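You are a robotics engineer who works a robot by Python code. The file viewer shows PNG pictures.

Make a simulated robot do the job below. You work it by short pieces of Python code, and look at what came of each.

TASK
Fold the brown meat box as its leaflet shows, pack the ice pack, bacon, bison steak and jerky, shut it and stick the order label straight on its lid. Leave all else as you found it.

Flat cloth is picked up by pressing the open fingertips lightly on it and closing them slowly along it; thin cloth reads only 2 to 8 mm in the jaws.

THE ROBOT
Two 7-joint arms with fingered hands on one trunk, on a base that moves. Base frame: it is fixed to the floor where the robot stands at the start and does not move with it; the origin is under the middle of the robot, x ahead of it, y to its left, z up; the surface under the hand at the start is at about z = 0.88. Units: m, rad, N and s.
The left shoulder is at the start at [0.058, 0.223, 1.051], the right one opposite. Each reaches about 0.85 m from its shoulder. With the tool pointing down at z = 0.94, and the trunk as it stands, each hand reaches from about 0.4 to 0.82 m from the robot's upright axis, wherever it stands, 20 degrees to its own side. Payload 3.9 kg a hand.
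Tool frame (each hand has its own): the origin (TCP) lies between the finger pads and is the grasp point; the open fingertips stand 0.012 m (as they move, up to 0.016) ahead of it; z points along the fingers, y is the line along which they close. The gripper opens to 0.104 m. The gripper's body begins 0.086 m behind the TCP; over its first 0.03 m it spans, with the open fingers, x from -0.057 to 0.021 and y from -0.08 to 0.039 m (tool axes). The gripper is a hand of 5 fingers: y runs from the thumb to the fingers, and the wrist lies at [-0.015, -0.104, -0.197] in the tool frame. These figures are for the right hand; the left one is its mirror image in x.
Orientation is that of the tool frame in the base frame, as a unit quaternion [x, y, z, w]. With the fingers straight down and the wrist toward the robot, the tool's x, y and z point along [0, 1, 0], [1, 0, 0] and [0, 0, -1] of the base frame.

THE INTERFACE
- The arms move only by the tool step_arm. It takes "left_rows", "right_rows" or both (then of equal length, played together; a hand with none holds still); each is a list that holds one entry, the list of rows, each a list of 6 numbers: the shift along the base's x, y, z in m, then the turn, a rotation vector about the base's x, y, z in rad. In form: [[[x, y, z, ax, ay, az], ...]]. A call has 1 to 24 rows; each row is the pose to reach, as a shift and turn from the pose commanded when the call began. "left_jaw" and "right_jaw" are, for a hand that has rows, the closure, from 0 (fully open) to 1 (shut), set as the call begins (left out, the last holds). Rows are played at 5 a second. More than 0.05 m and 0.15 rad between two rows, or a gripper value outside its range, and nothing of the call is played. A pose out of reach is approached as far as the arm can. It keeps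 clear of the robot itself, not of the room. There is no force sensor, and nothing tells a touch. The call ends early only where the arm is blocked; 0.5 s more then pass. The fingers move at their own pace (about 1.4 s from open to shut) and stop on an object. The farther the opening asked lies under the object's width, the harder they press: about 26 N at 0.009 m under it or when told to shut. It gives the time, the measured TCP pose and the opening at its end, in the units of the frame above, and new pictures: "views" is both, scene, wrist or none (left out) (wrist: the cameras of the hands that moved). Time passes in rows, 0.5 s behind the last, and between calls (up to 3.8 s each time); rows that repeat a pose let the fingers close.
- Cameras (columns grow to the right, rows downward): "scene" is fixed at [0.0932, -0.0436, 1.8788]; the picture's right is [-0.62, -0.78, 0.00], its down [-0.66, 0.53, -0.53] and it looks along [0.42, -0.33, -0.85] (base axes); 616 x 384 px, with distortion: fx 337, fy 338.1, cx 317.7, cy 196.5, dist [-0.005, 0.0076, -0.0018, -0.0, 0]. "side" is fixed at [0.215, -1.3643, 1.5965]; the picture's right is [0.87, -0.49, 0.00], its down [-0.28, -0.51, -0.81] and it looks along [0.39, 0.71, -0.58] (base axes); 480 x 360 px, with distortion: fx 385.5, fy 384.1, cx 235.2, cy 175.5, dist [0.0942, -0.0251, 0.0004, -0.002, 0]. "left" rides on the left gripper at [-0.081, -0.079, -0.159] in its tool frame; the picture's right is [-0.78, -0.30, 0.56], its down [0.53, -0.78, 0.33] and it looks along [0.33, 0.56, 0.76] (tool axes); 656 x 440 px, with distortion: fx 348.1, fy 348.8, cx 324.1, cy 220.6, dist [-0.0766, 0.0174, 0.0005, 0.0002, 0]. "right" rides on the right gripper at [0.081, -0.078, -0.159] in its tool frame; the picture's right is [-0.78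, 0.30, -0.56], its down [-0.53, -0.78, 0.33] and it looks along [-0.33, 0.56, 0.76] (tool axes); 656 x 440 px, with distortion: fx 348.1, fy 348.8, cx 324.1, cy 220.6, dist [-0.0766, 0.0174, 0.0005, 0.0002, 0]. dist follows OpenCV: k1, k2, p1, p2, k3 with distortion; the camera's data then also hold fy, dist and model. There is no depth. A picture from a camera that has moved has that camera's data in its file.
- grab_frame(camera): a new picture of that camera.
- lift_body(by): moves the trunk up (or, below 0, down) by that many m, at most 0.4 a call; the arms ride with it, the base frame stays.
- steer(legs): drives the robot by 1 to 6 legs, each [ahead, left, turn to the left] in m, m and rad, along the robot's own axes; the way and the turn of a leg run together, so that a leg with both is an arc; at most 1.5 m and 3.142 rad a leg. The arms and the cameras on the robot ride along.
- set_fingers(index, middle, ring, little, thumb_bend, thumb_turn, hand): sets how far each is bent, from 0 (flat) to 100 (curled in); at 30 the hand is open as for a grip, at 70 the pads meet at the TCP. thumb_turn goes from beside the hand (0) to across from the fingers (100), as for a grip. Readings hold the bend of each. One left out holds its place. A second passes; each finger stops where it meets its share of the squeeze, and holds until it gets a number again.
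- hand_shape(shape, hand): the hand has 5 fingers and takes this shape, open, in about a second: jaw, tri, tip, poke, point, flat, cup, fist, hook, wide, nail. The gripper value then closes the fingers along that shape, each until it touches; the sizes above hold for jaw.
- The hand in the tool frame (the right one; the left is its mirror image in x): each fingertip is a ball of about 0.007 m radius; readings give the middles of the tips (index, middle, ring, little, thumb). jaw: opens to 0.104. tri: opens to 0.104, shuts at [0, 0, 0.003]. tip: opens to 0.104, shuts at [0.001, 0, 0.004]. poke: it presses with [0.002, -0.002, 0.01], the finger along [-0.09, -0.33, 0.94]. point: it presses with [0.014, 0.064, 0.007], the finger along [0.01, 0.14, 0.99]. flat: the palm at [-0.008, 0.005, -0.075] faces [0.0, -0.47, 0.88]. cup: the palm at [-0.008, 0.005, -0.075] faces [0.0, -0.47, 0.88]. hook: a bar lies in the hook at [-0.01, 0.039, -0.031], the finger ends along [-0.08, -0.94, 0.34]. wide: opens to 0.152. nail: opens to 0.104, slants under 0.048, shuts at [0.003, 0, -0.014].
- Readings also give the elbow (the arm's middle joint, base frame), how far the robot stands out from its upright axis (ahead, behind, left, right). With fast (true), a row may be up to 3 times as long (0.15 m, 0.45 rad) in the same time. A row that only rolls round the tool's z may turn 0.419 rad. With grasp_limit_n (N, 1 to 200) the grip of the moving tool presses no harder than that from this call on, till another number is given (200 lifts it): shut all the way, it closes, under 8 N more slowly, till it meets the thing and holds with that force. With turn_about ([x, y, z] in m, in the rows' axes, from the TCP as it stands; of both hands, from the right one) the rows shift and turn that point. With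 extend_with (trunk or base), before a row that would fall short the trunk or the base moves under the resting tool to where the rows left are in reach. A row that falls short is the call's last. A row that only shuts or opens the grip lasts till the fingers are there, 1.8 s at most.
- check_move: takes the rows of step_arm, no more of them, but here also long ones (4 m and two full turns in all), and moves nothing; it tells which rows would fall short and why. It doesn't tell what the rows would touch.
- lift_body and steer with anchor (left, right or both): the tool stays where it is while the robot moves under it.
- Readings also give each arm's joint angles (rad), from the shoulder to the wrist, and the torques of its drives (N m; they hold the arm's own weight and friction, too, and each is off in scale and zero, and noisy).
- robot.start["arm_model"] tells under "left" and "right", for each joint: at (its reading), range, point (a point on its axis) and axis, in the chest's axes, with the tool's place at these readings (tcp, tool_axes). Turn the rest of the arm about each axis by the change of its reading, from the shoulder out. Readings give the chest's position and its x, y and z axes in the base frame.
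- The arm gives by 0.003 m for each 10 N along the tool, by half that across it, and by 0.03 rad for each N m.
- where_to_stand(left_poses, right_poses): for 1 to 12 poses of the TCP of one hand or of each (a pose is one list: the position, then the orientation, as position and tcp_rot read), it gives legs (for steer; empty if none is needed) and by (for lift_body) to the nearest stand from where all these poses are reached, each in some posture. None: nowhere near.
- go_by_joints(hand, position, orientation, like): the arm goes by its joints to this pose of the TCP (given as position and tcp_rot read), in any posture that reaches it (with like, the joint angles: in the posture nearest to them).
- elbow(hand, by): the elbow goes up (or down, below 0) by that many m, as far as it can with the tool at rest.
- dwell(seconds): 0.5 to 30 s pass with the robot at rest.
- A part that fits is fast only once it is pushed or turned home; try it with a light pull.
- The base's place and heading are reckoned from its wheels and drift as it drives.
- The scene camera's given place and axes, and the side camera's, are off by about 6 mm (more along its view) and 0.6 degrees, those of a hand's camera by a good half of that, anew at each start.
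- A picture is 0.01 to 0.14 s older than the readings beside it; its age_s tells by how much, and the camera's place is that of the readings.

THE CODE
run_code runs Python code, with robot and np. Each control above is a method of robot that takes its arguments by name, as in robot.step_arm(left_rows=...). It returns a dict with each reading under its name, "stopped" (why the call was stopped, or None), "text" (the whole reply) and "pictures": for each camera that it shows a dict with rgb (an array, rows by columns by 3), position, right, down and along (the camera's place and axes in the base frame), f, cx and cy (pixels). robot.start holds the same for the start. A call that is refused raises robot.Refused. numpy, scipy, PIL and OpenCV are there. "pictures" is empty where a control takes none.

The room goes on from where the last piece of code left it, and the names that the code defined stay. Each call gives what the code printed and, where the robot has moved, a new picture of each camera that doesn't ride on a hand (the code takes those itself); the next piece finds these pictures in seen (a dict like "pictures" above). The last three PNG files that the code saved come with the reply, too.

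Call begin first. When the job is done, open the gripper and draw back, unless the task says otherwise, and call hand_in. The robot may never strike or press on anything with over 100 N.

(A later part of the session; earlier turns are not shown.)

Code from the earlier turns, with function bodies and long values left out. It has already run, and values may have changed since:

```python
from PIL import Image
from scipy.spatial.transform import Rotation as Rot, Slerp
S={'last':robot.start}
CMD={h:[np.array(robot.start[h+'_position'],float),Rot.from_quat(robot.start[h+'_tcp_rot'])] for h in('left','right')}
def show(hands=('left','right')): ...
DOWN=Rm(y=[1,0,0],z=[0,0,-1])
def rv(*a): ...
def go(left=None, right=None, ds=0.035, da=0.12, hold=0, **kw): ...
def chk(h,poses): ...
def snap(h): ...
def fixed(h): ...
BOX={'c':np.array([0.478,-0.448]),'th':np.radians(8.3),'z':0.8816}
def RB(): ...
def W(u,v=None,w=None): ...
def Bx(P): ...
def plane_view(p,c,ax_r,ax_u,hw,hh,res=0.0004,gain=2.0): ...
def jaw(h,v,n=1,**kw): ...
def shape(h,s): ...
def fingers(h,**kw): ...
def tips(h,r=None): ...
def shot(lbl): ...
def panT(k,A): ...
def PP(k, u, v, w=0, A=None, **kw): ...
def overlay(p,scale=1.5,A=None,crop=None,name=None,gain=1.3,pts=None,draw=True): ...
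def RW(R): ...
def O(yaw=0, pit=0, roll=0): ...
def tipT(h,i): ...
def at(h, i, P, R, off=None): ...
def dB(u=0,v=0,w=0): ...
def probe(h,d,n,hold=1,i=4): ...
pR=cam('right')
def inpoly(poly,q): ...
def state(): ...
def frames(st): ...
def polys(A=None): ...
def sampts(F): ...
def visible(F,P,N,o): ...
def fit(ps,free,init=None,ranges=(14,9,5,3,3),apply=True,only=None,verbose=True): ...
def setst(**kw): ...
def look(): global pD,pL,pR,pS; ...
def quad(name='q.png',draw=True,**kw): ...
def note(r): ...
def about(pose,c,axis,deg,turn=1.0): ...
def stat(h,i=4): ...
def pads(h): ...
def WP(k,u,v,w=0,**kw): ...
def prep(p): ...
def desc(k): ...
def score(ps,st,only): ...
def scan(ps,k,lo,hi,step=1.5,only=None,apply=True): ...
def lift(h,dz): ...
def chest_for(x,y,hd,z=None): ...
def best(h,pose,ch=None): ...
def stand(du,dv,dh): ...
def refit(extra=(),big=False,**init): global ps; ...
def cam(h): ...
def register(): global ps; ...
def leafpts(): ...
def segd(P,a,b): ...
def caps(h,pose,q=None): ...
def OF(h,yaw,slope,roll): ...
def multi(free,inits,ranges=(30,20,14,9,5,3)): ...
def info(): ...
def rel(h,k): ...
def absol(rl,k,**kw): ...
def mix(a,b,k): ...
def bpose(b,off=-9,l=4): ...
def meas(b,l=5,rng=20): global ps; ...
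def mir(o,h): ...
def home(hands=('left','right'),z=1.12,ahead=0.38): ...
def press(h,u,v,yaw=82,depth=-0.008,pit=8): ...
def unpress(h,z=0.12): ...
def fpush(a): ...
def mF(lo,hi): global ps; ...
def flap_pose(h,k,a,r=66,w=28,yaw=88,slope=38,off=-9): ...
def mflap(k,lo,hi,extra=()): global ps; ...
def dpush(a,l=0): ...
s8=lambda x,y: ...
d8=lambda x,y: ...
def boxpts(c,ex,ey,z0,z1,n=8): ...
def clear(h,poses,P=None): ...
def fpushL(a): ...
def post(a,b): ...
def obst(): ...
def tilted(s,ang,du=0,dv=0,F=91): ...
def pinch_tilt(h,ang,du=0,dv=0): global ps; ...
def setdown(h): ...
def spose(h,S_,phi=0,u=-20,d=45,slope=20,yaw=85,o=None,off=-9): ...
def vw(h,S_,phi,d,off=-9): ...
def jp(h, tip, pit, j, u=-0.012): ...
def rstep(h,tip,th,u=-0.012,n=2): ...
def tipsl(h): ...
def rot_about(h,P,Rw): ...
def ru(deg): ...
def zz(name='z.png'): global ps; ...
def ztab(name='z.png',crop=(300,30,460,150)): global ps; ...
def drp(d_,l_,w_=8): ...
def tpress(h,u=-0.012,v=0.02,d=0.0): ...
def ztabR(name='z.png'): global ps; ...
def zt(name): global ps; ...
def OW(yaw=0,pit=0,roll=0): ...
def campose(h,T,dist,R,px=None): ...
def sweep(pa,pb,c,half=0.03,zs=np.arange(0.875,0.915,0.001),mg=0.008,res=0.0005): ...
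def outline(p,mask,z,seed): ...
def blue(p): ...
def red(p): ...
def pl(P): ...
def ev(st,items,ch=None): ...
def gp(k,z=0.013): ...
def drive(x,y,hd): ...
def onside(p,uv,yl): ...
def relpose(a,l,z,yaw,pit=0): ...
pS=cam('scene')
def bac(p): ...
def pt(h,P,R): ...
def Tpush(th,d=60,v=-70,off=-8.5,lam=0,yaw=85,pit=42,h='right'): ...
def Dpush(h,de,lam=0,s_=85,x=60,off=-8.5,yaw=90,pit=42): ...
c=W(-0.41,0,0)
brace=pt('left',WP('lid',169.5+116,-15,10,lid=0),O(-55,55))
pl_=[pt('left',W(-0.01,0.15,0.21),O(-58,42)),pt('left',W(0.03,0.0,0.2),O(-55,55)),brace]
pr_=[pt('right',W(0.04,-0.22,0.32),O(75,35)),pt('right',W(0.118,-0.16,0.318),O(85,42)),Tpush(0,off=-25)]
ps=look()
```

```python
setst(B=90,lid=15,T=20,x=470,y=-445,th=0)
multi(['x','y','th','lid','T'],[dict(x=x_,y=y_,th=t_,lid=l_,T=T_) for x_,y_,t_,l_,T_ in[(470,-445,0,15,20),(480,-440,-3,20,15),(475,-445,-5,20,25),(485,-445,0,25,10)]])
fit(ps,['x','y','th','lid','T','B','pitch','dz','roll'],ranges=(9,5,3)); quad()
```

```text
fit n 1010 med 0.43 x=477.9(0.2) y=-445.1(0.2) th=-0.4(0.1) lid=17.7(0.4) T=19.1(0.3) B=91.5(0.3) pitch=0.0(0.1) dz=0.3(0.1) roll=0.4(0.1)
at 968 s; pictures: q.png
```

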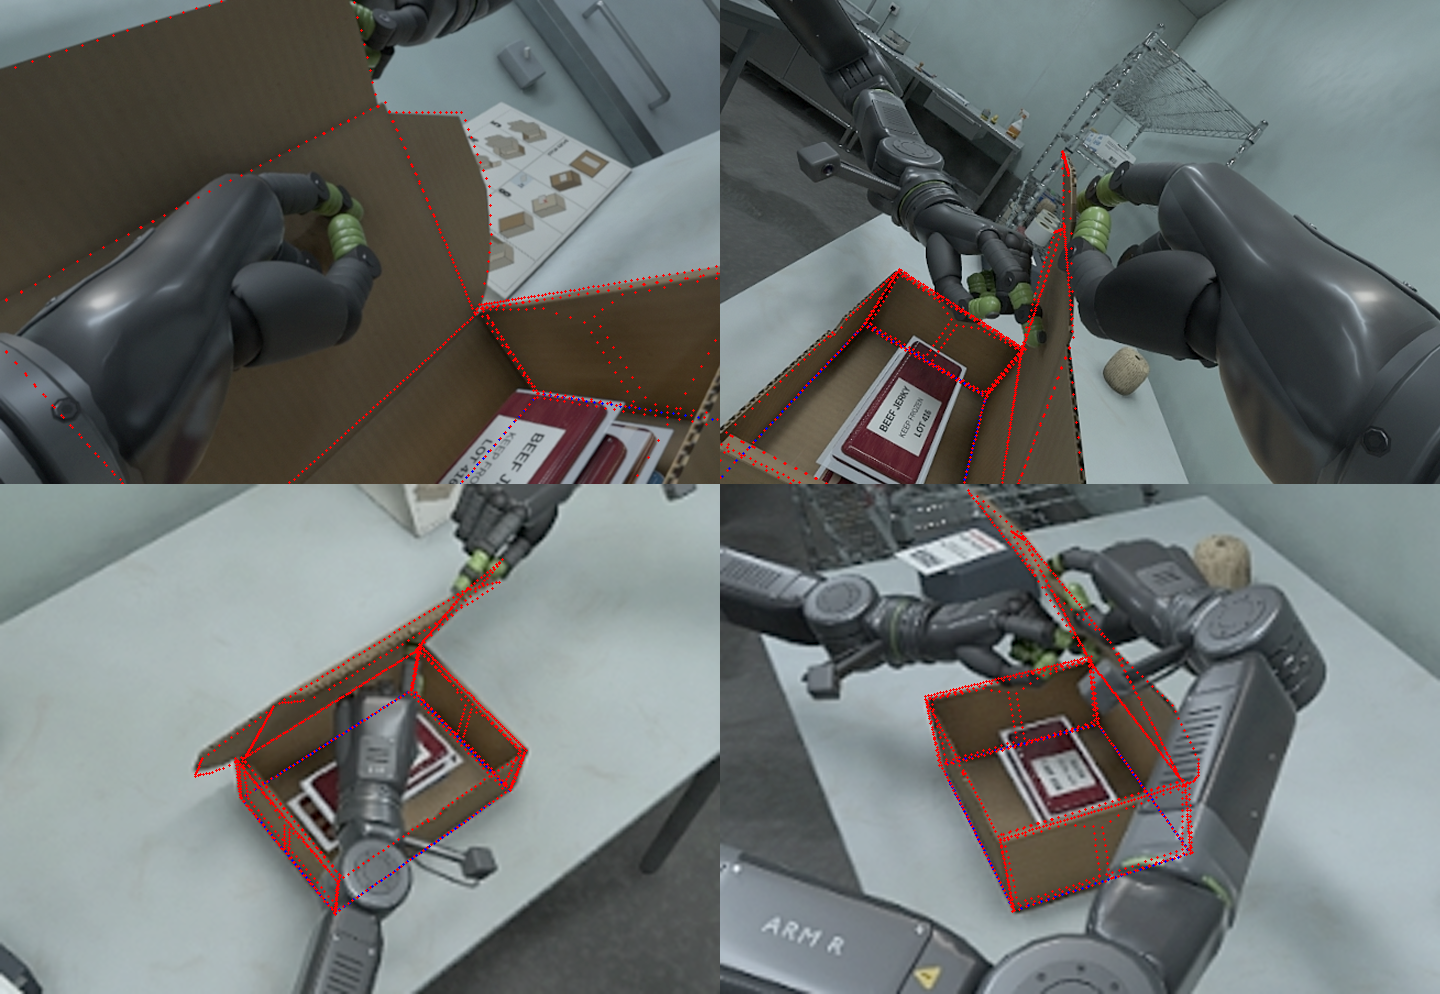

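```python
setst(pitch=0,roll=0,dz=0)
def inpan(k,P):
    R,t=frames(state())[k]; return (R.T@(np.array(P)-t)*1000).round(1)
def toolpt(h,o_):
    r=S['last']; return np.array(r[h+'_position'])+Rot.from_quat(r[h+'_tcp_rot']).apply(mir(o_,h))
print('R tip on T',inpan('T',tips('right')[0]),'thumb',inpan('T',tips('right')[4]),'thumb on DR',inpan('DR',tips('right')[4]))
print('L tip on lid',inpan('lid',tips('left')[0]))
for n_,o_ in[('littlePIP',[-0.05,0.03,-0.035]),('midPIP',[-0.011,0.032,-0.022]),('idxMCP',[0.012,0.018,-0.075]),('litMCP',[-0.05,0.012,-0.075])]: print(n_,inpan('lid',toolpt('left',o_)),(Bx(toolpt('left',o_))*1000).round(0))
print(S['last']['left_joint torques'],S['last']['right_joint torques'])
quad(draw=False)
```

```text
R tip on T [395.8 -75.2 -11.8] thumb [ 395.8 -116.7  -12.9] thumb on DR [ 396.9 -115.6    6.4]
L tip on lid [294.6 -58.6  13.3]
littlePIP [286.9  20.3   5.2] [ 41.  20. 192.]
midPIP [287.  -16.2  24.2] [ 23. -16. 186.]
idxMCP [322.4   1.9  68.4] [-31.   2. 205.]
litMCP [305.2  49.6  32.2] [  9.  50. 201.]
[11.62, 3.59, 7.77, 0.32, -0.11, 2.76, 0.11] [10.35, 3.91, 5.47, 2.92, 0.54, -0.71, -0.07]
at 968 s; pictures: q.png
```

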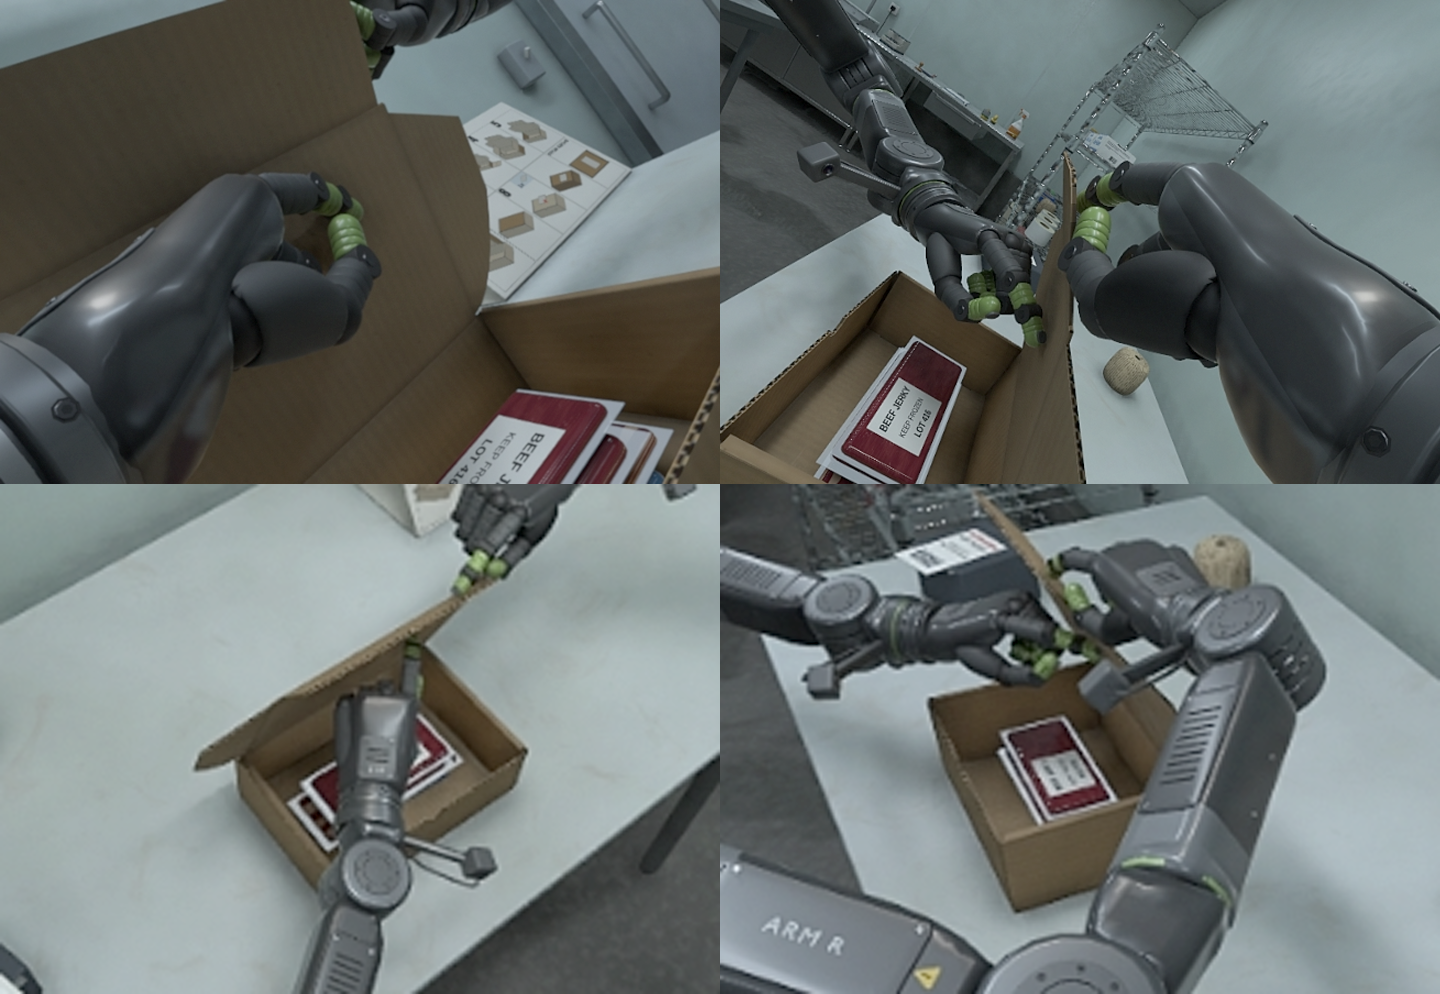

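```python
go(right=(CMD['right'][0]+dB(0.06,0,0.025),None),ds=0.012,hold=1)
go(left=(CMD['left'][0]+dB(-0.03,0,0),None),ds=0.012,hold=1)
ps=look(); multi(['x','y','th','lid','T'],[dict(lid=5,T=5),dict(lid=10,T=10),dict(lid=2,T=2)],ranges=(20,14,9,5,3)); fit(ps,['x','y','th','lid','T','B','DR','DL'],ranges=(5,3)); quad()
LB=pt('left',WP('lid',169.5+138,-88,8.5,lid=14),O(-37,57))
for n_,o_ in[('tip',[0.014,0.062,0.001]),('littlePIP',[-0.05,0.03,-0.035]),('idxMCP',[0.012,0.018,-0.075]),('litMCP',[-0.05,0.012,-0.075])]:
    P=LB[0]+LB[1].apply(mir(o_,'left')); R,t=frames(dict(state(),lid=14))['lid']; print(n_,(R.T@(P-t)*1000).round(0))
clear('left',[LB]); print(chk('left',[LB])[:200]); clear('right',[Tpush(a,lam=14,d=64,v=-72,yaw=90,pit=32) for a in(0,50,100)])
```

```text
fit n 1078 med 0.31 x=480.9(0.2) y=-445.6(0.2) th=-2.1(0.1) lid=4.9(0.5) T=2.6(0.5) B=91.6(0.3) DR=-11.3(0.4) DL=0.4(0.7)
tip [308. -88.   8.]
littlePIP [300.  -8.  10.]
idxMCP [330. -34.  74.]
litMCP [316.  18.  42.]
ikerr 0.0000 marg 0.43 clear fore 0.248 low 0.124
every row is in reach
left fingertips at the last pose, as now bent (base frame): [[0.517, -0.534, 1.097], [0.466, -0.462, 1.069], [0.47, -0.446, 1.07], [0.475, -0.434, 1.072], [0.484, -0.512, 1.084]]
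ikerr 0.0000 marg 0.59 clear fore 0.315 low 0.240
ikerr 0.0000 marg 0.59 clear fore 0.341 low 0.234
ikerr 0.0000 marg 0.57 clear fore 0.322 low 0.215
at 970 s; pictures: scene, side, q.png
```

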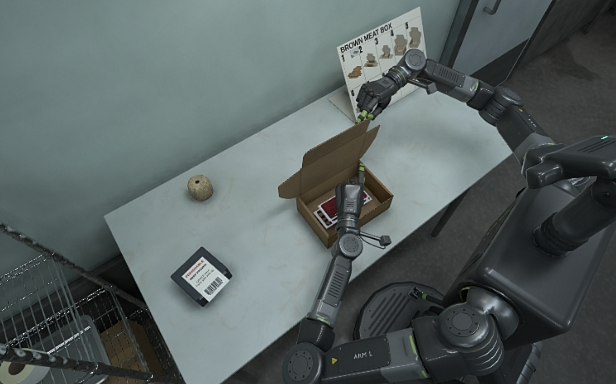

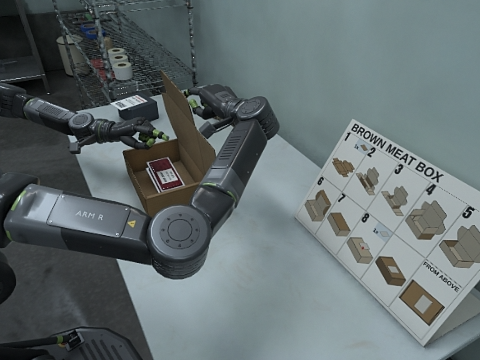

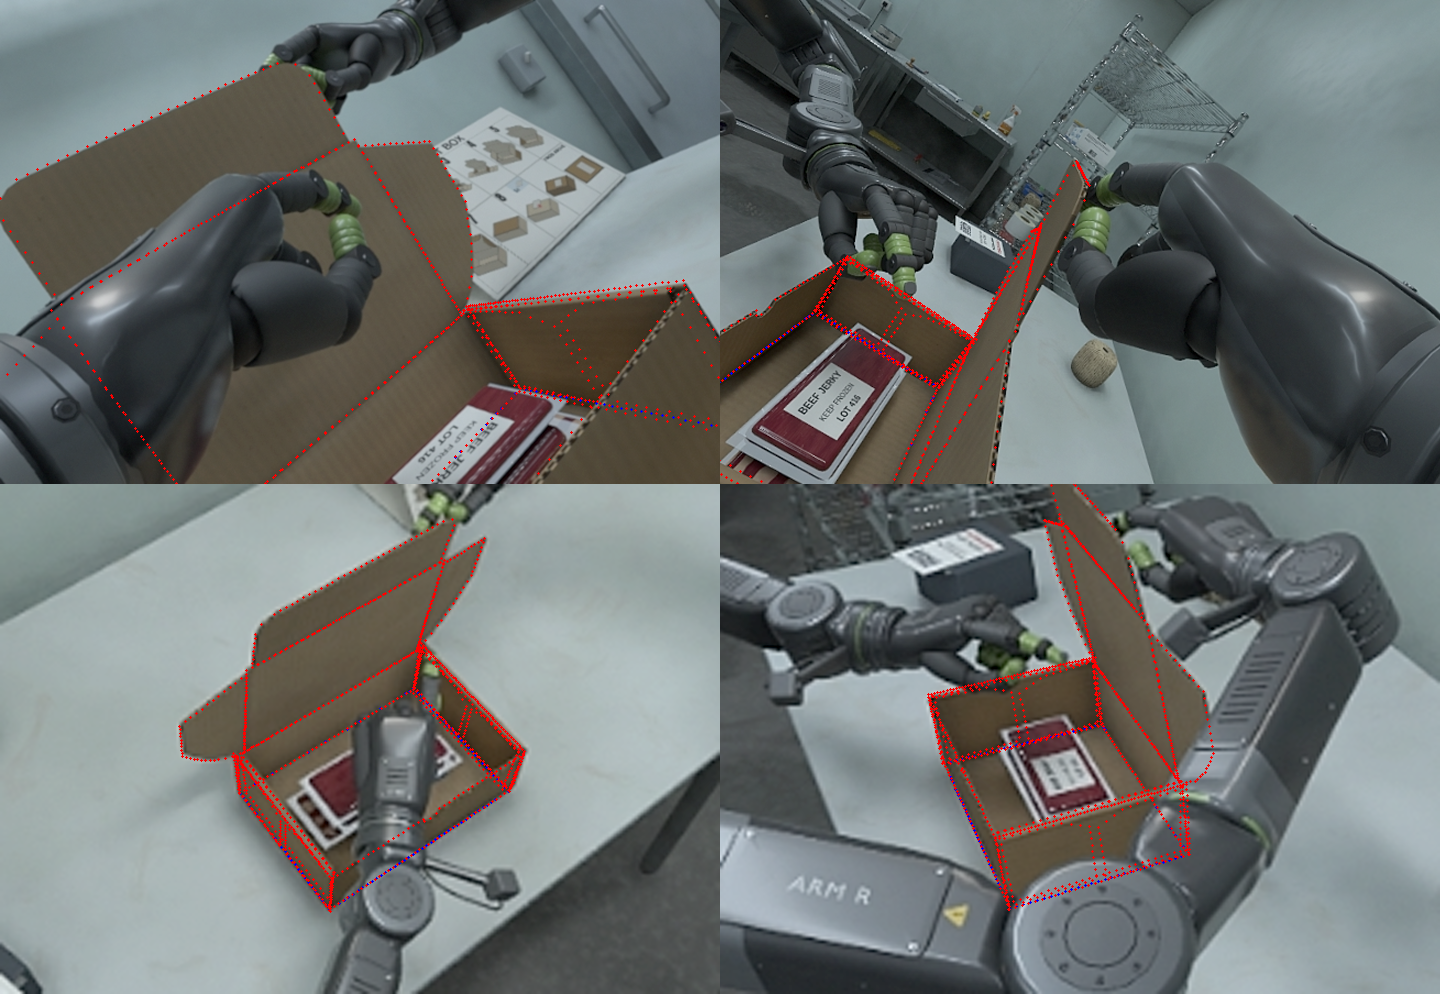

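```python
go(left=LB,ds=0.015,hold=1); stat('left',0)
kw=dict(v=-72,yaw=90,pit=32)
go(right=Tpush(2,lam=5,d=66,off=-16,**kw),ds=0.015)
go(right=[Tpush(2,lam=5,d=66,**kw),Tpush(12,lam=14,d=66,**kw),Tpush(30,lam=14,d=64,**kw),Tpush(45,lam=14,d=62,**kw),Tpush(60,lam=14,d=60,**kw)],ds=0.012,hold=1); stat('right',0); stat('left',0)
ps=look(); multi(['x','y','th','lid','T'],[dict(lid=14,T=58),dict(lid=20,T=40,x=495),dict(lid=25,T=30,x=505)],ranges=(20,14,9,5,3)); fit(ps,['x','y','th','lid','T','B'],ranges=(5,3)); quad()
```

```text
l err [ 1.2 -0.2  0.2] tip [ 40.2 -89.1 215.4] tq [9.76, 1.53, 5.73, 1.98, -0.49, 0.38, -0.02]
r err [ 1.5 -1.2  2.6] tip [-15.4 -71.6 274.6] tq [8.75, 1.03, 5.18, 2.75, 0.53, -0.33, -0.08]
l err [-0.9 -0.5 -2.3] tip [ 38.  -87.3 209.3] tq [11.89, -0.28, 7.26, 1.28, -0.56, 1.51, 0.05]
fit n 823 med 0.30 x=496.2(0.1) y=-445.1(0.2) th=3.6(0.1) lid=24.3(0.4) T=33.4(0.4) B=91.1(0.3)
at 976 s; pictures: scene, side, q.png
```

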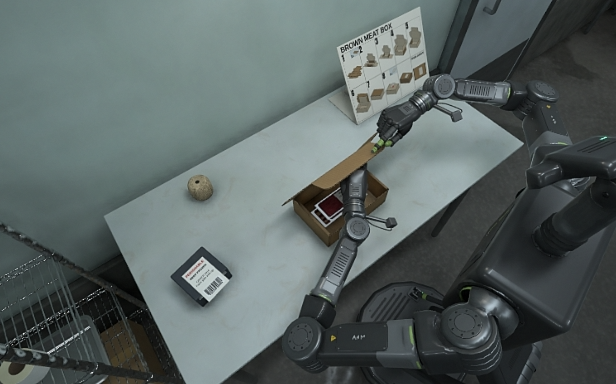

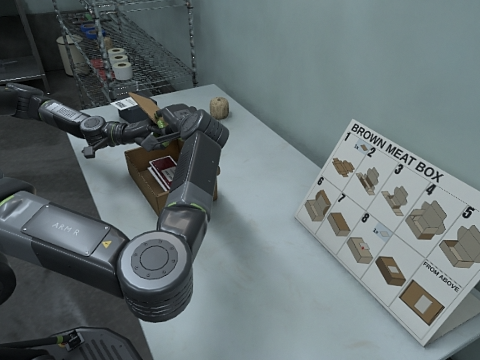

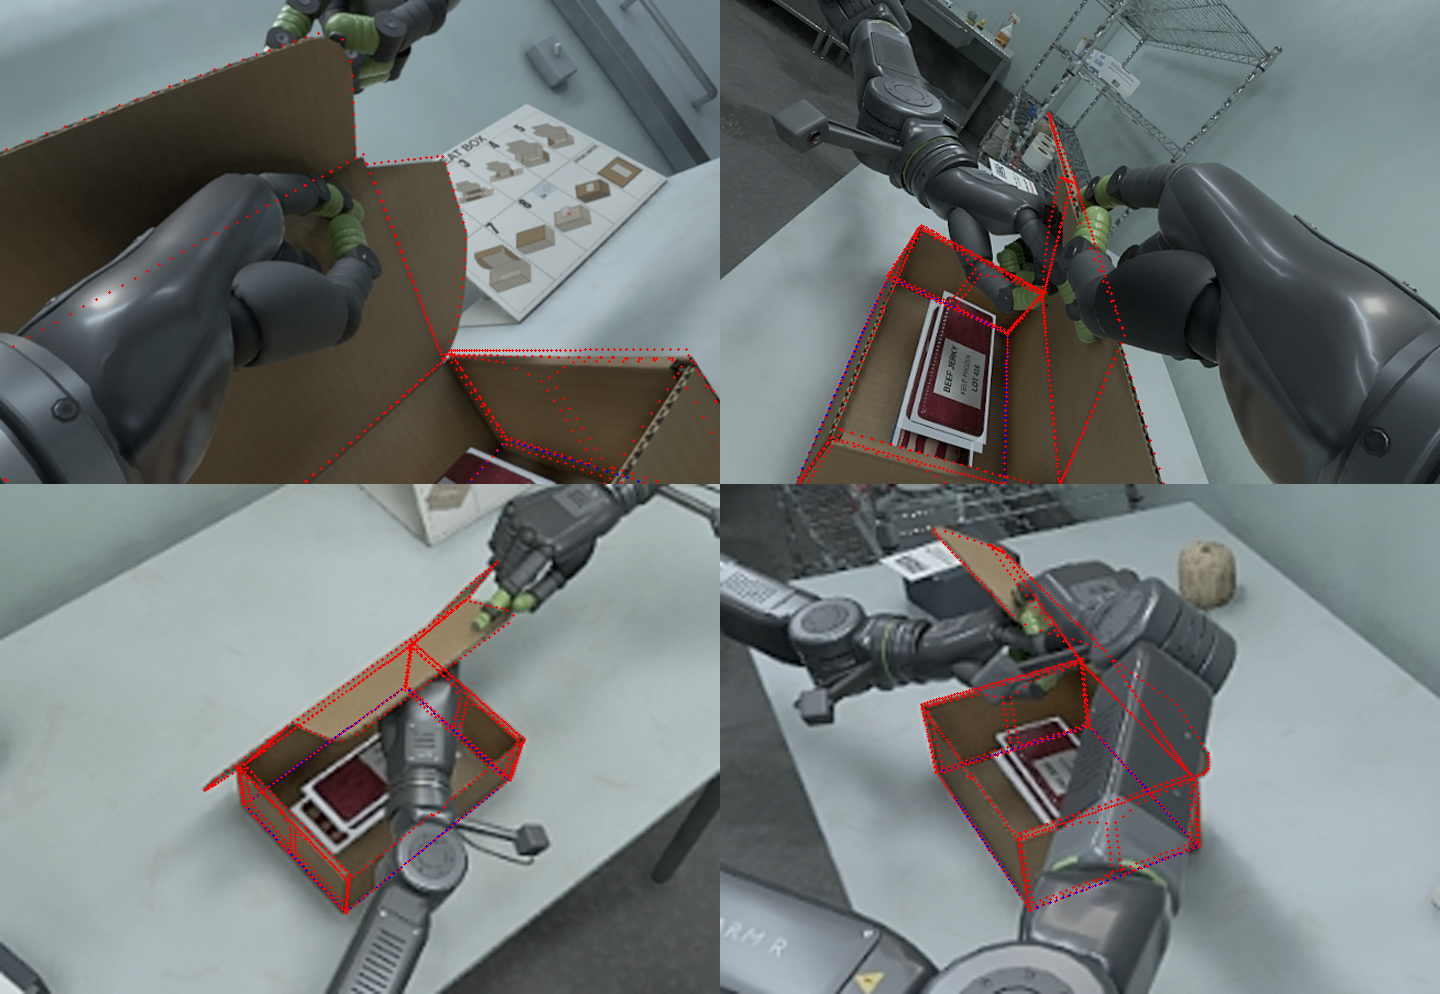

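```python
go(right=[(CMD['right'][0]+dB(0.03,0,0.035),None),(CMD['right'][0]+dB(0.085,0,0.065),None)],ds=0.012,hold=1)
go(left=(CMD['left'][0]+dB(-0.06,0.03,-0.01),None),ds=0.015,hold=1)
ps=look(); multi(['x','y','th','lid','T'],[dict(lid=8,T=12),dict(lid=12,T=18),dict(lid=5,T=8)],ranges=(20,14,9,5,3)); fit(ps,['x','y','th','lid','T','B','DR','DL'],ranges=(5,3)); quad()
oE=np.array([-0.011,0.0616,-0.034])
def RT(tau,yaw=55): return RB()*rv(0,-np.radians(tau),0)*rv(0,0,np.radians(yaw))*rv(0,-np.radians(28),0)*DOWN
def Tedge(th,lam,up=0.0,dt=3,v=-10,yaw=55):
    P=WP('T',416,v,0,T=th,lid=lam); hb=Bx(P)-Bx(WP('lid',169.5,v,0)); tau=np.degrees(np.arctan2(-hb[0],hb[2]))+dt
    R=RT(tau,yaw); return (P+R.apply([0,0.47,-0.88])*up-R.apply(oE),R)
for yaw in(40,55,70):
    print(yaw); clear('right',[Tedge(15,8,0.03,yaw=yaw),Tedge(50,5,yaw=yaw),Tedge(100,3,yaw=yaw)])
HL=[(W(-0.005,0.0,w_),O(-45,20)) for w_ in(0.12,0.06)]; clear('left',HL)
```

```text
fit n 1096 med 0.30 x=495.2(0.2) y=-443.9(0.2) th=3.2(0.1) lid=7.5(0.4) T=13.5(0.4) B=91.2(0.3) DR=-11.3(0.5) DL=1.2(0.7)
40
ikerr 0.0000 marg 0.20 clear upper 0.396 low 0.224
ikerr 0.0000 marg 0.17 clear upper 0.389 low 0.175
ikerr 0.0000 marg 0.28 clear upper 0.392 low 0.124
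55
ikerr 0.0000 marg 0.29 clear palmL 0.417 low 0.257
ikerr 0.0000 marg 0.23 clear wrist 0.404 low 0.206
ikerr 0.0000 marg 0.30 clear wrist 0.374 low 0.144
70
ikerr 0.0002 marg 0.46 clear wrist 0.392 low 0.277
ikerr 0.0000 marg 0.37 clear wrist 0.379 low 0.247
ikerr 0.0000 marg 0.39 clear wrist 0.353 low 0.161
ikerr 0.0001 marg 0.01 clear fore 0.313 low 0.177
ikerr 0.0001 marg 0.10 clear fore 0.281 low 0.117
at 980 s; pictures: scene, side, q.png
```

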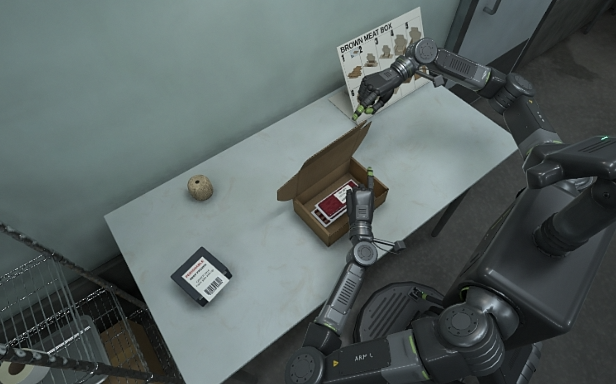

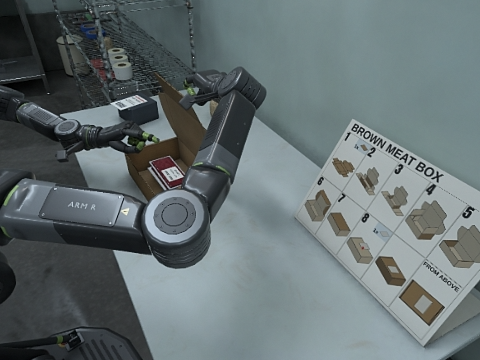

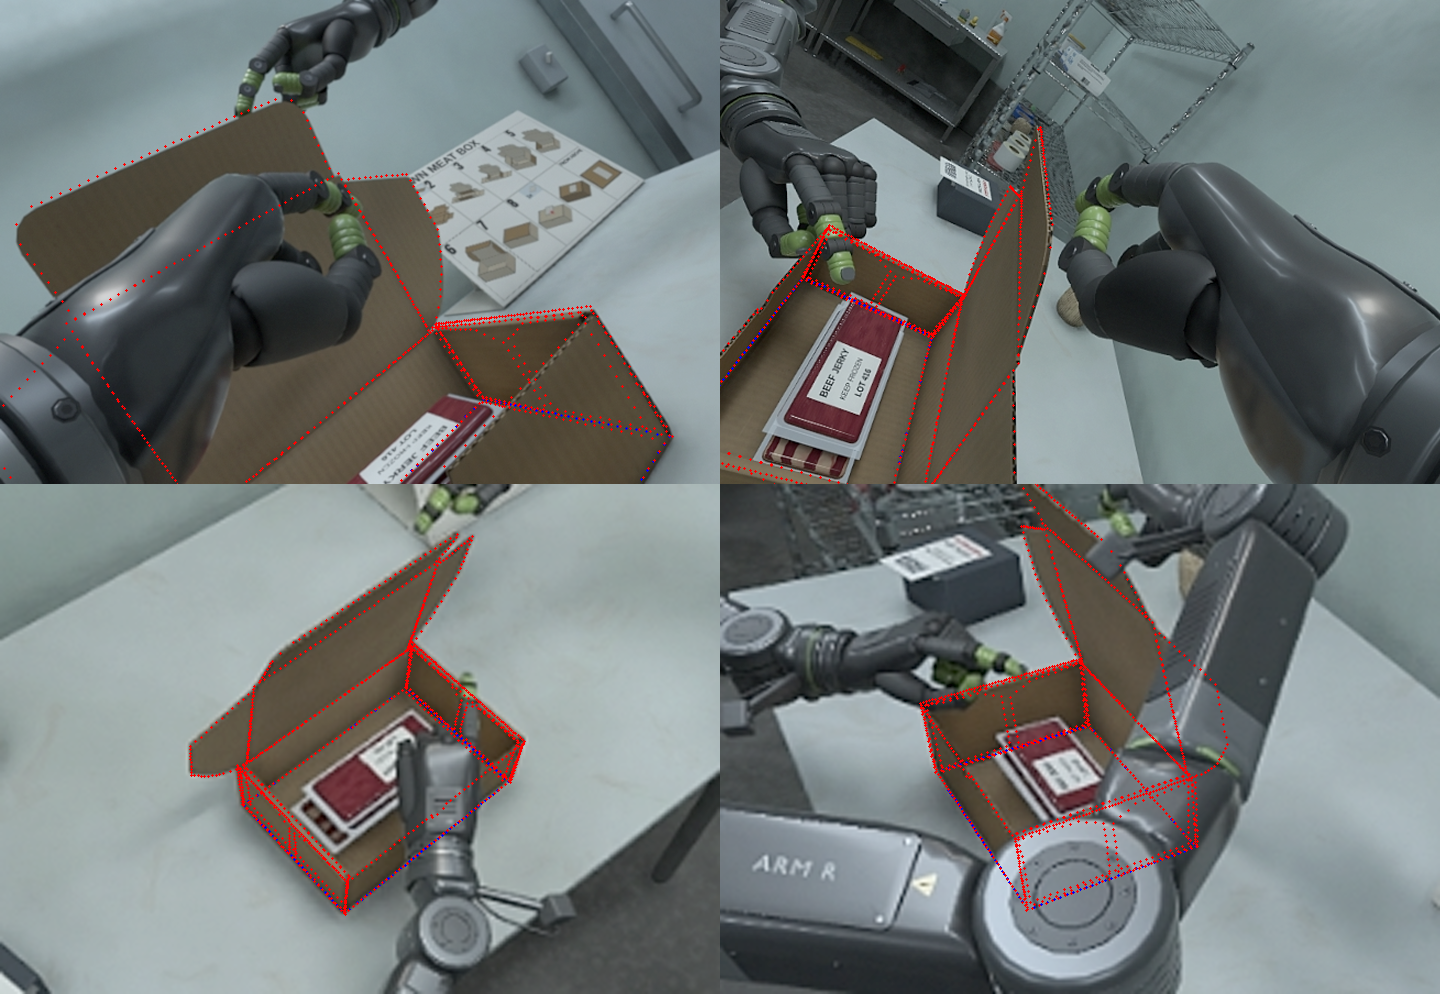

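```python
pr_=[(CMD['right'][0]+dB(0,-0.17,0.01),None),(W(-0.06,-0.33,0.26),O(50,15))]
pl_=[(CMD['left'][0]+dB(-0.02,0.15,0.02),None),(W(-0.10,0.28,0.22),O(-45,12))]
r=go(right=pr_,left=pl_,ds=0.03,da=0.1); show()
c=W(-0.43,0,0); drive(c[0],c[1],BOX['th'])
shape('left','jaw'); shape('right','flat'); jaw('left',1.0,n=3)
register(); quad()
for yaw in(55,70):
    print(yaw); clear('right',[Tedge(15,8,0.03,yaw=yaw),Tedge(50,5,yaw=yaw),Tedge(100,3,yaw=yaw)])
for yaw,pit in[(-45,20),(-35,15),(-45,10)]:
    clear('left',[(W(-0.005,0.0,w_),O(yaw,pit)) for w_ in(0.12,0.06)])
show()
```

```text
left pos [ 0.381  -0.1694  1.1006] err [ 0.0013  0.0005 -0.001 ] rerr [ 0.0023  0.0023 -0.0029] open 0.0957 q [ 0.784  1.276 -0.449  1.934  1.829 -1.18  -0.428] elb [0.0137, 0.0026, 1.1567]
right pos [ 0.454  -0.778   1.1425] err [ 0.0003 -0.0013  0.0009] rerr [ 0.0063  0.0049 -0.0014] open 0.0958 q [ 1.342  1.707 -1.049  2.152  2.    -0.909 -0.297] elb [0.1352, -1.0818, 1.2351]
t 984.4 base [0.0318, -0.5445, 0.217] chest [0.0035, -0.5482, 1.2207]
base [0.059, -0.4629, 0.057] None [0.476, 0.346, 0.607, 0.618]
fit n 723 med 0.54 x=495.7(0.1) y=-441.1(0.2) th=3.8(0.0)
fit n 709 med 0.04 x=497.1(0.3) y=-444.6(0.4) th=3.3(0.2)
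55
ikerr 0.0000 marg 0.26 clear palmL 0.415 low 0.233
ikerr 0.0000 marg 0.19 clear wrist 0.402 low 0.185
ikerr 0.0000 marg 0.26 clear wrist 0.372 low 0.123
70
ikerr 0.0000 marg 0.44 clear wrist 0.390 low 0.239
ikerr 0.0000 marg 0.36 clear wrist 0.377 low 0.212
ikerr 0.0000 marg 0.37 clear wrist 0.351 low 0.161
ikerr 0.0000 marg 0.35 clear upper 0.154 low 0.086
ikerr 0.0001 marg 0.42 clear upper 0.171 low 0.062
ikerr 0.0000 marg 0.35 clear upper 0.143 low 0.093
ikerr 0.0001 marg 0.40 clear upper 0.157 low 0.068
ikerr 0.0000 marg 0.43 clear upper 0.141 low 0.114
ikerr 0.0000 marg 0.48 clear upper 0.148 low 0.088
left pos [ 0.4686 -0.154   1.1004] err [ 0.     -0.0001 -0.0004] rerr [-0.0019 -0.0007 -0.0001] open 0.0 q [ 0.782  1.276 -0.449  1.934  1.829 -1.178 -0.428] elb [0.1337, 0.0752, 1.1587]
right pos [ 0.4439 -0.7653  1.1419] err [ 0.0007  0.0004 -0.0005] rerr [0.0008 0.0018 0.0002] open 0.0958 q [ 1.342  1.705 -1.049  2.152  1.998 -0.909 -0.297] elb [0.0835, -1.0145, 1.2357]
t 992.5 base [0.0591, -0.4629, 0.058] chest [0.0357, -0.467, 1.2205]
at 993 s; pictures: scene, side, q.png
```

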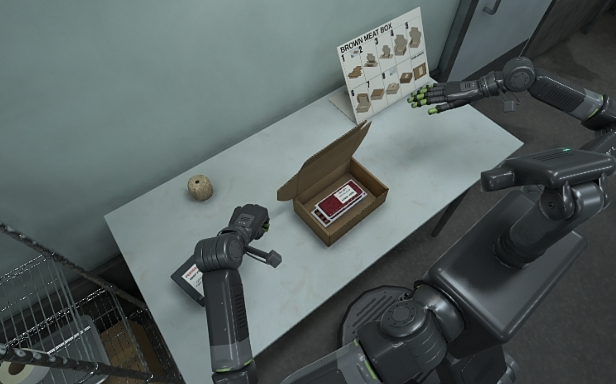

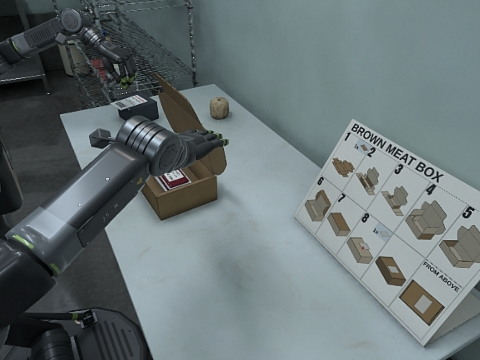

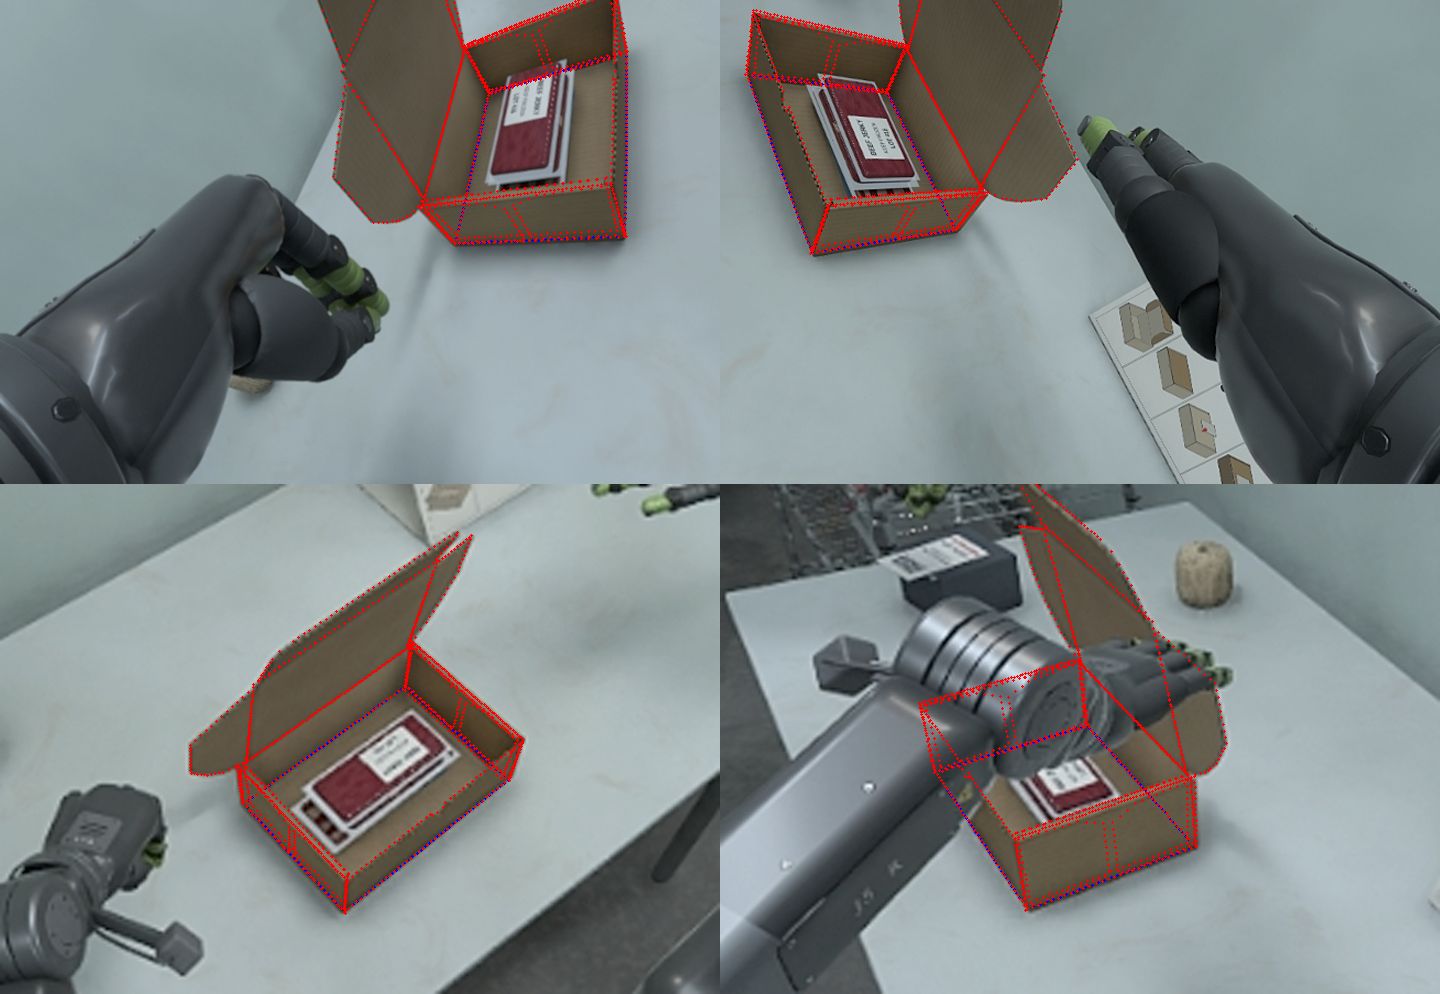

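```python
note(robot.elbow(hand='left',by=0.07)); print(S['last']['left_joint angles'],S['last']['left_elbow'])
def hold_stack(h,depth=0.008):
    s=-1 if h=='left' else 1; R=O(45*s,15)
    go(**{h:[(W(-0.03,-0.03*s,0.16),R),(W(-0.002,0.0,0.12),R),(W(-0.002,0.0,0.08),R)]},ds=0.025,da=0.1)
    for w_ in np.arange(0.070,0.05,-0.004):
        go(**{h:(W(-0.002,0,w_),R)},ds=0.01,hold=1)
        if S['last'][h+'_position'][2]-CMD[h][0][2]>depth: break
    stat(h,1)
clear('left',[(W(-0.005,0.0,w_),O(-45,15)) for w_ in(0.12,0.06)])
hold_stack('left',0.006)
pr_=[(W(-0.04,-0.25,0.38),O(70,20)),Tedge(13.5,7.5,0.045,yaw=68),Tedge(13.5,7.5,0.012,yaw=68)]
print(chk('right',pr_)[:100])
go(right=pr_,ds=0.025,da=0.1,hold=1); stat('right',1)
refit(['lid','T']); quad()
```

```text
[1.136, 1.384, -0.902, 1.934, 1.941, -1.037, -0.482] [0.1179, 0.082, 1.2006]
ikerr 0.0000 marg 0.38 clear upper 0.157 low 0.155
ikerr 0.0001 marg 0.44 clear upper 0.153 low 0.117
l err [1.1 0.5 6.1] tip [ 9.5  6.5 65.8] tq [6.37, 1.85, 3.12, 0.67, -0.05, -0.26, -0.1]
every row is in reach
right fingertips at the last pose, as now bent (base frame): [[0.511, -0.409, 
r err [ 2.   0.8 -1.6] tip [ 42.3  34.1 343.5] tq [11.18, 1.62, 6.89, 0.61, 0.15, 1.17, 0.04]
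fit n 808 med 0.28 x=495.7(0.1) y=-440.4(0.2) th=3.4(0.1) lid=7.5(0.1) T=16.4(0.7)
at 1004 s; pictures: scene, side, q.png
```

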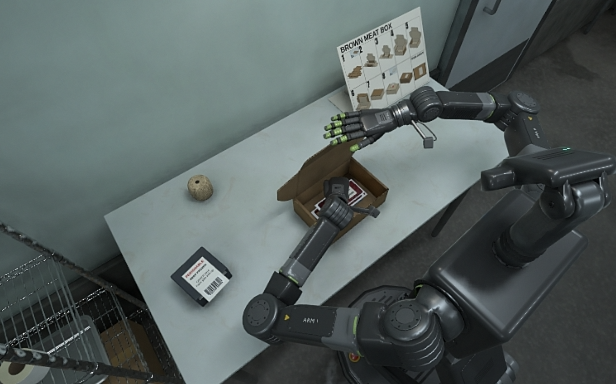

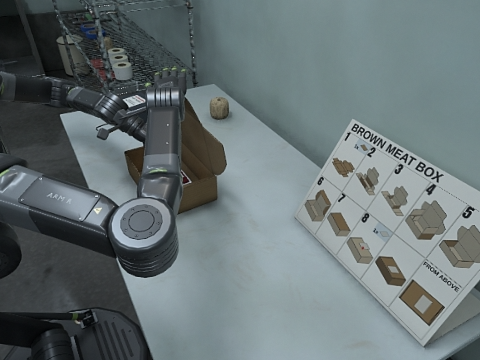

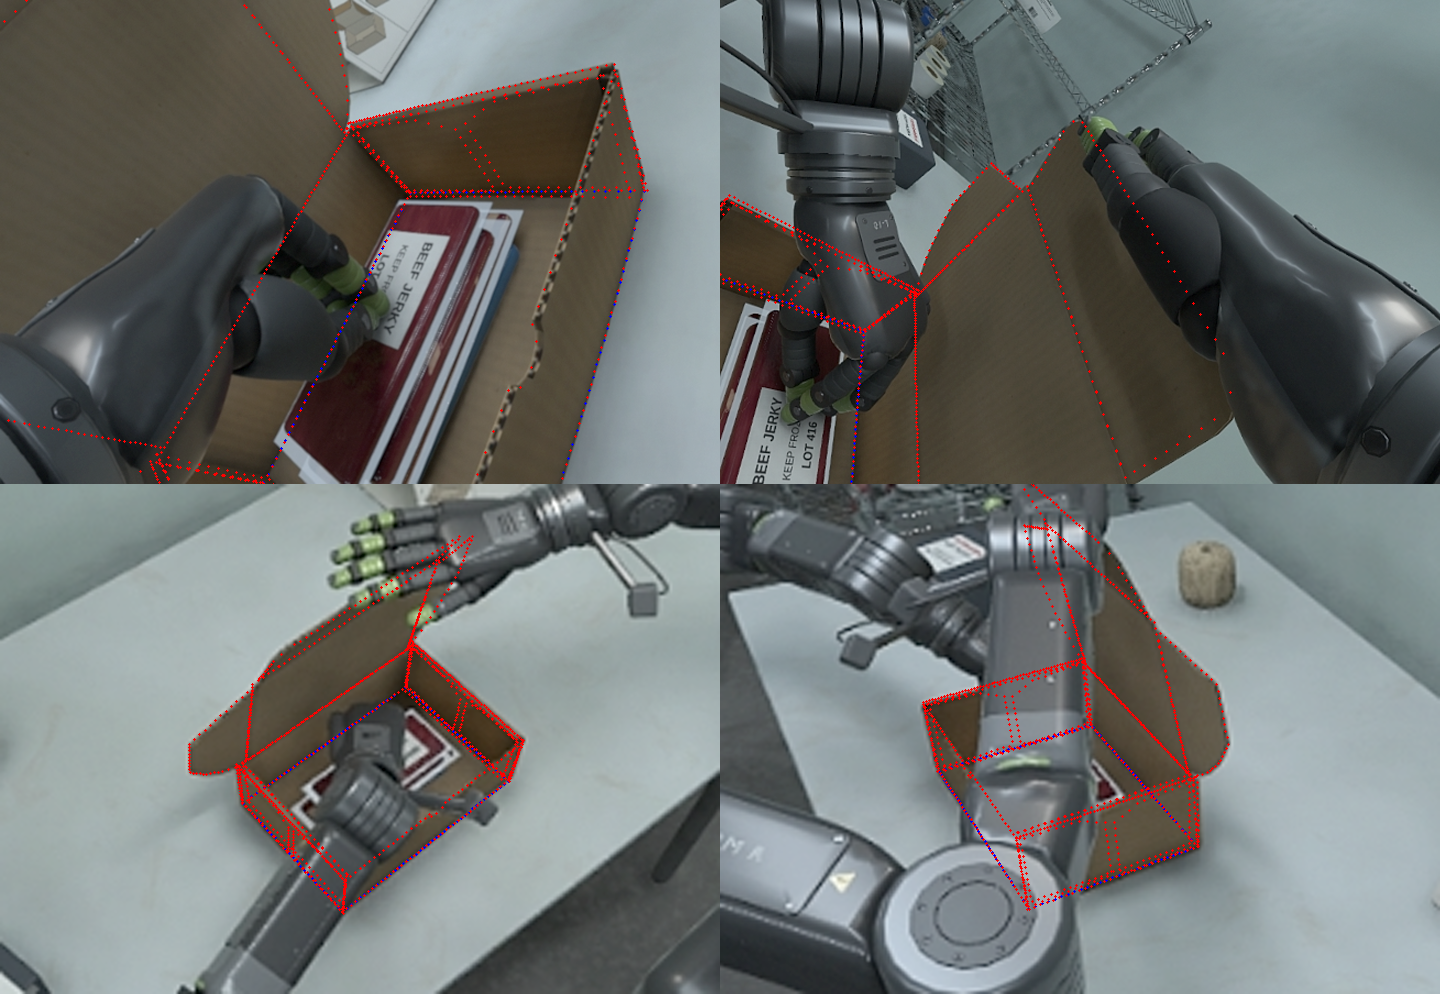

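```python
go(right=[Tedge(a,l_,0.0,yaw=68) for a,l_ in[(15,7.5),(25,7),(35,6),(45,5),(55,5)]],ds=0.008,da=0.05,hold=1); stat('right',1); stat('left',1)
ps=look(); multi(['x','y','th','lid','T'],[dict(lid=5,T=55),dict(lid=10,T=45),dict(lid=0,T=62),dict(lid=20,T=40)],ranges=(20,14,9,5,3)); fit(ps,['x','y','th','lid','T','B'],ranges=(5,3)); quad()
```

```text
r err [-0.3  1.3  2.4] tip [  4.8  32.8 313.1] tq [7.03, 3.95, 2.84, 0.01, -0.03, -0.85, -0.02]
l err [1.3 0.5 6. ] tip [ 9.7  5.8 65.7] tq [6.95, 1.62, 2.74, 0.61, 0.0, -0.3, -0.13]
fit n 811 med 0.29 x=495.1(0.1) y=-440.5(0.2) th=3.7(0.1) lid=11.5(0.4) T=22.4(1.7) B=90.9(0.3)
at 1007 s; pictures: scene, side, q.png
```

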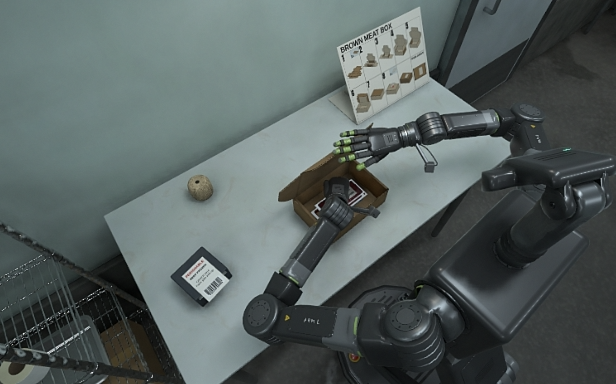

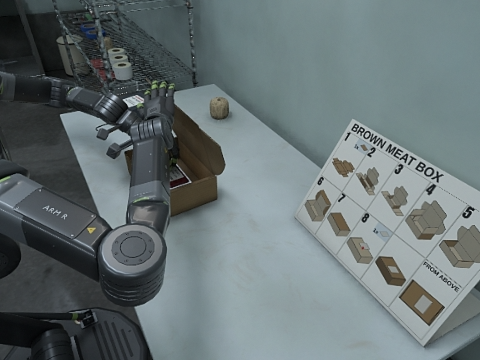

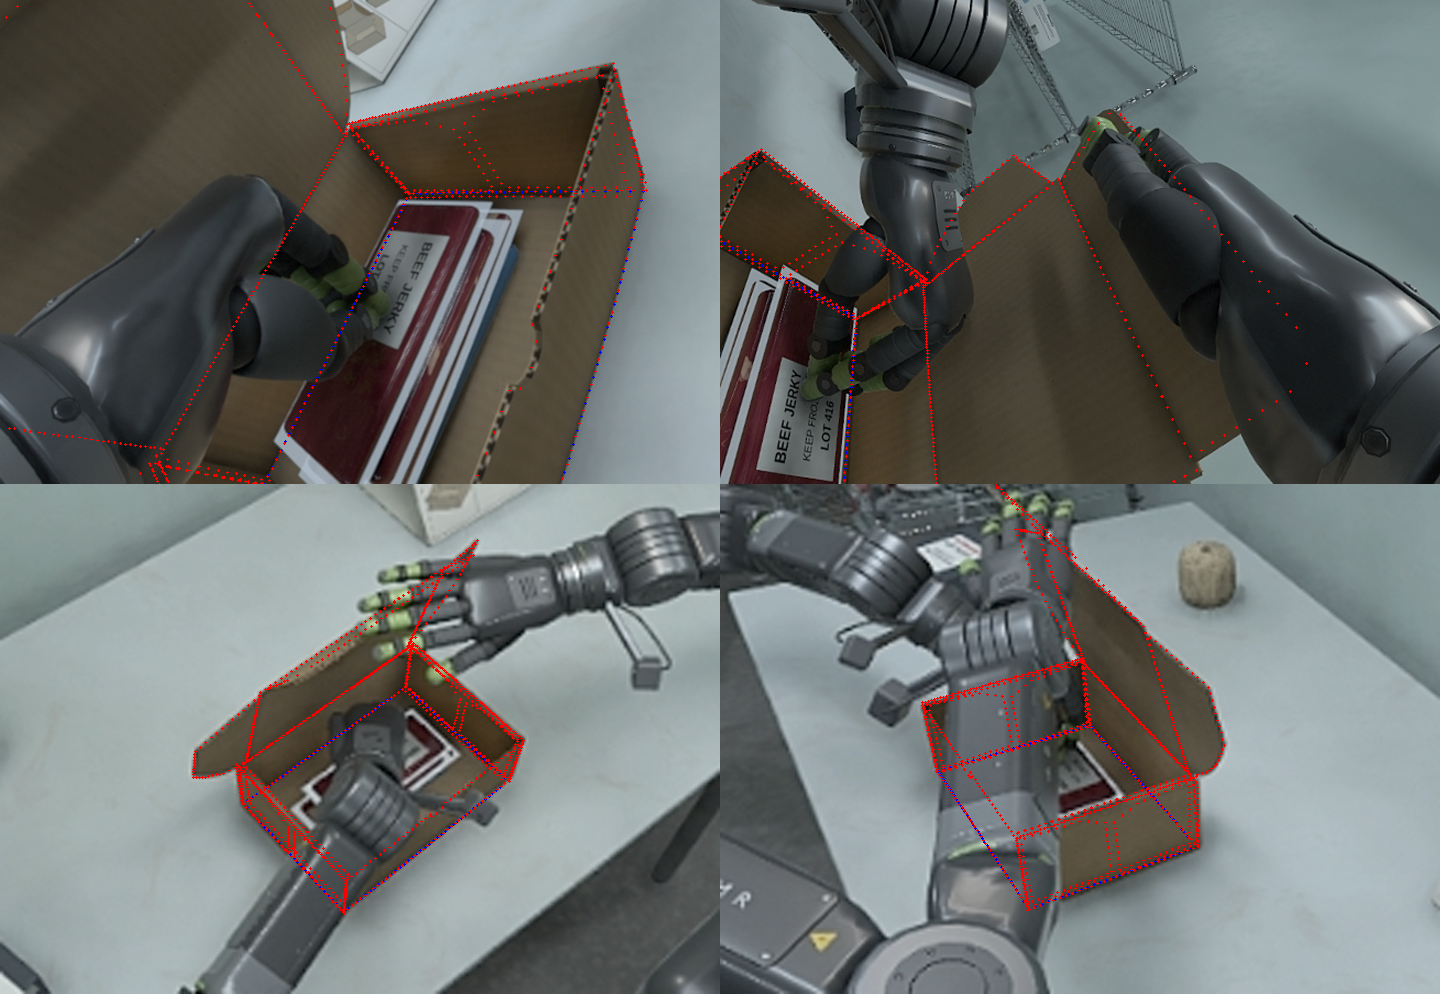

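```python
print(np.round(S['last']['right_fingertips'],3),S['last']['right_bend']); print((Bx(tips('right'))*1000).round(0))
print('edge',(Bx(WP('T',416,0))*1000).round(0),'plan pt',(Bx(toolpt('right',oE))*1000).round(0))
scan(ps,'T',10,70,only=['T'],apply=False)
a=overlay(pR,2.2,crop=(250,60,600,440),draw=False); b=overlay(pS,7,crop=(280,105,400,224),draw=False)
n=min(a.shape[0],b.shape[0]); Image.fromarray(np.hstack([a[:n],b[:n]])).save('z.png')
overlay(pD,7,crop=(100,50,240,190),draw=False,name='z0.png');
```

```text
[[ 0.012  0.096 -0.024]
 [-0.01   0.11  -0.026]
 [-0.032  0.098 -0.024]
 [-0.055  0.075 -0.036]
 [ 0.04   0.057 -0.047]] [0.0, 0.0, 0.0, 0.0, 70.0, 0.0]
[[-13.  31. 295.]
 [  6.  33. 313.]
 [ 23.  16. 315.]
 [ 34. -16. 318.]
 [-53.  -0. 277.]]
edge [  5.   0. 312.] plan pt [ -3. -10. 291.]
scan T [(25.0, 3.4), (44.5, -0.4), (56.5, -0.7)]
at 1007 s; pictures: z.png, z0.png
```

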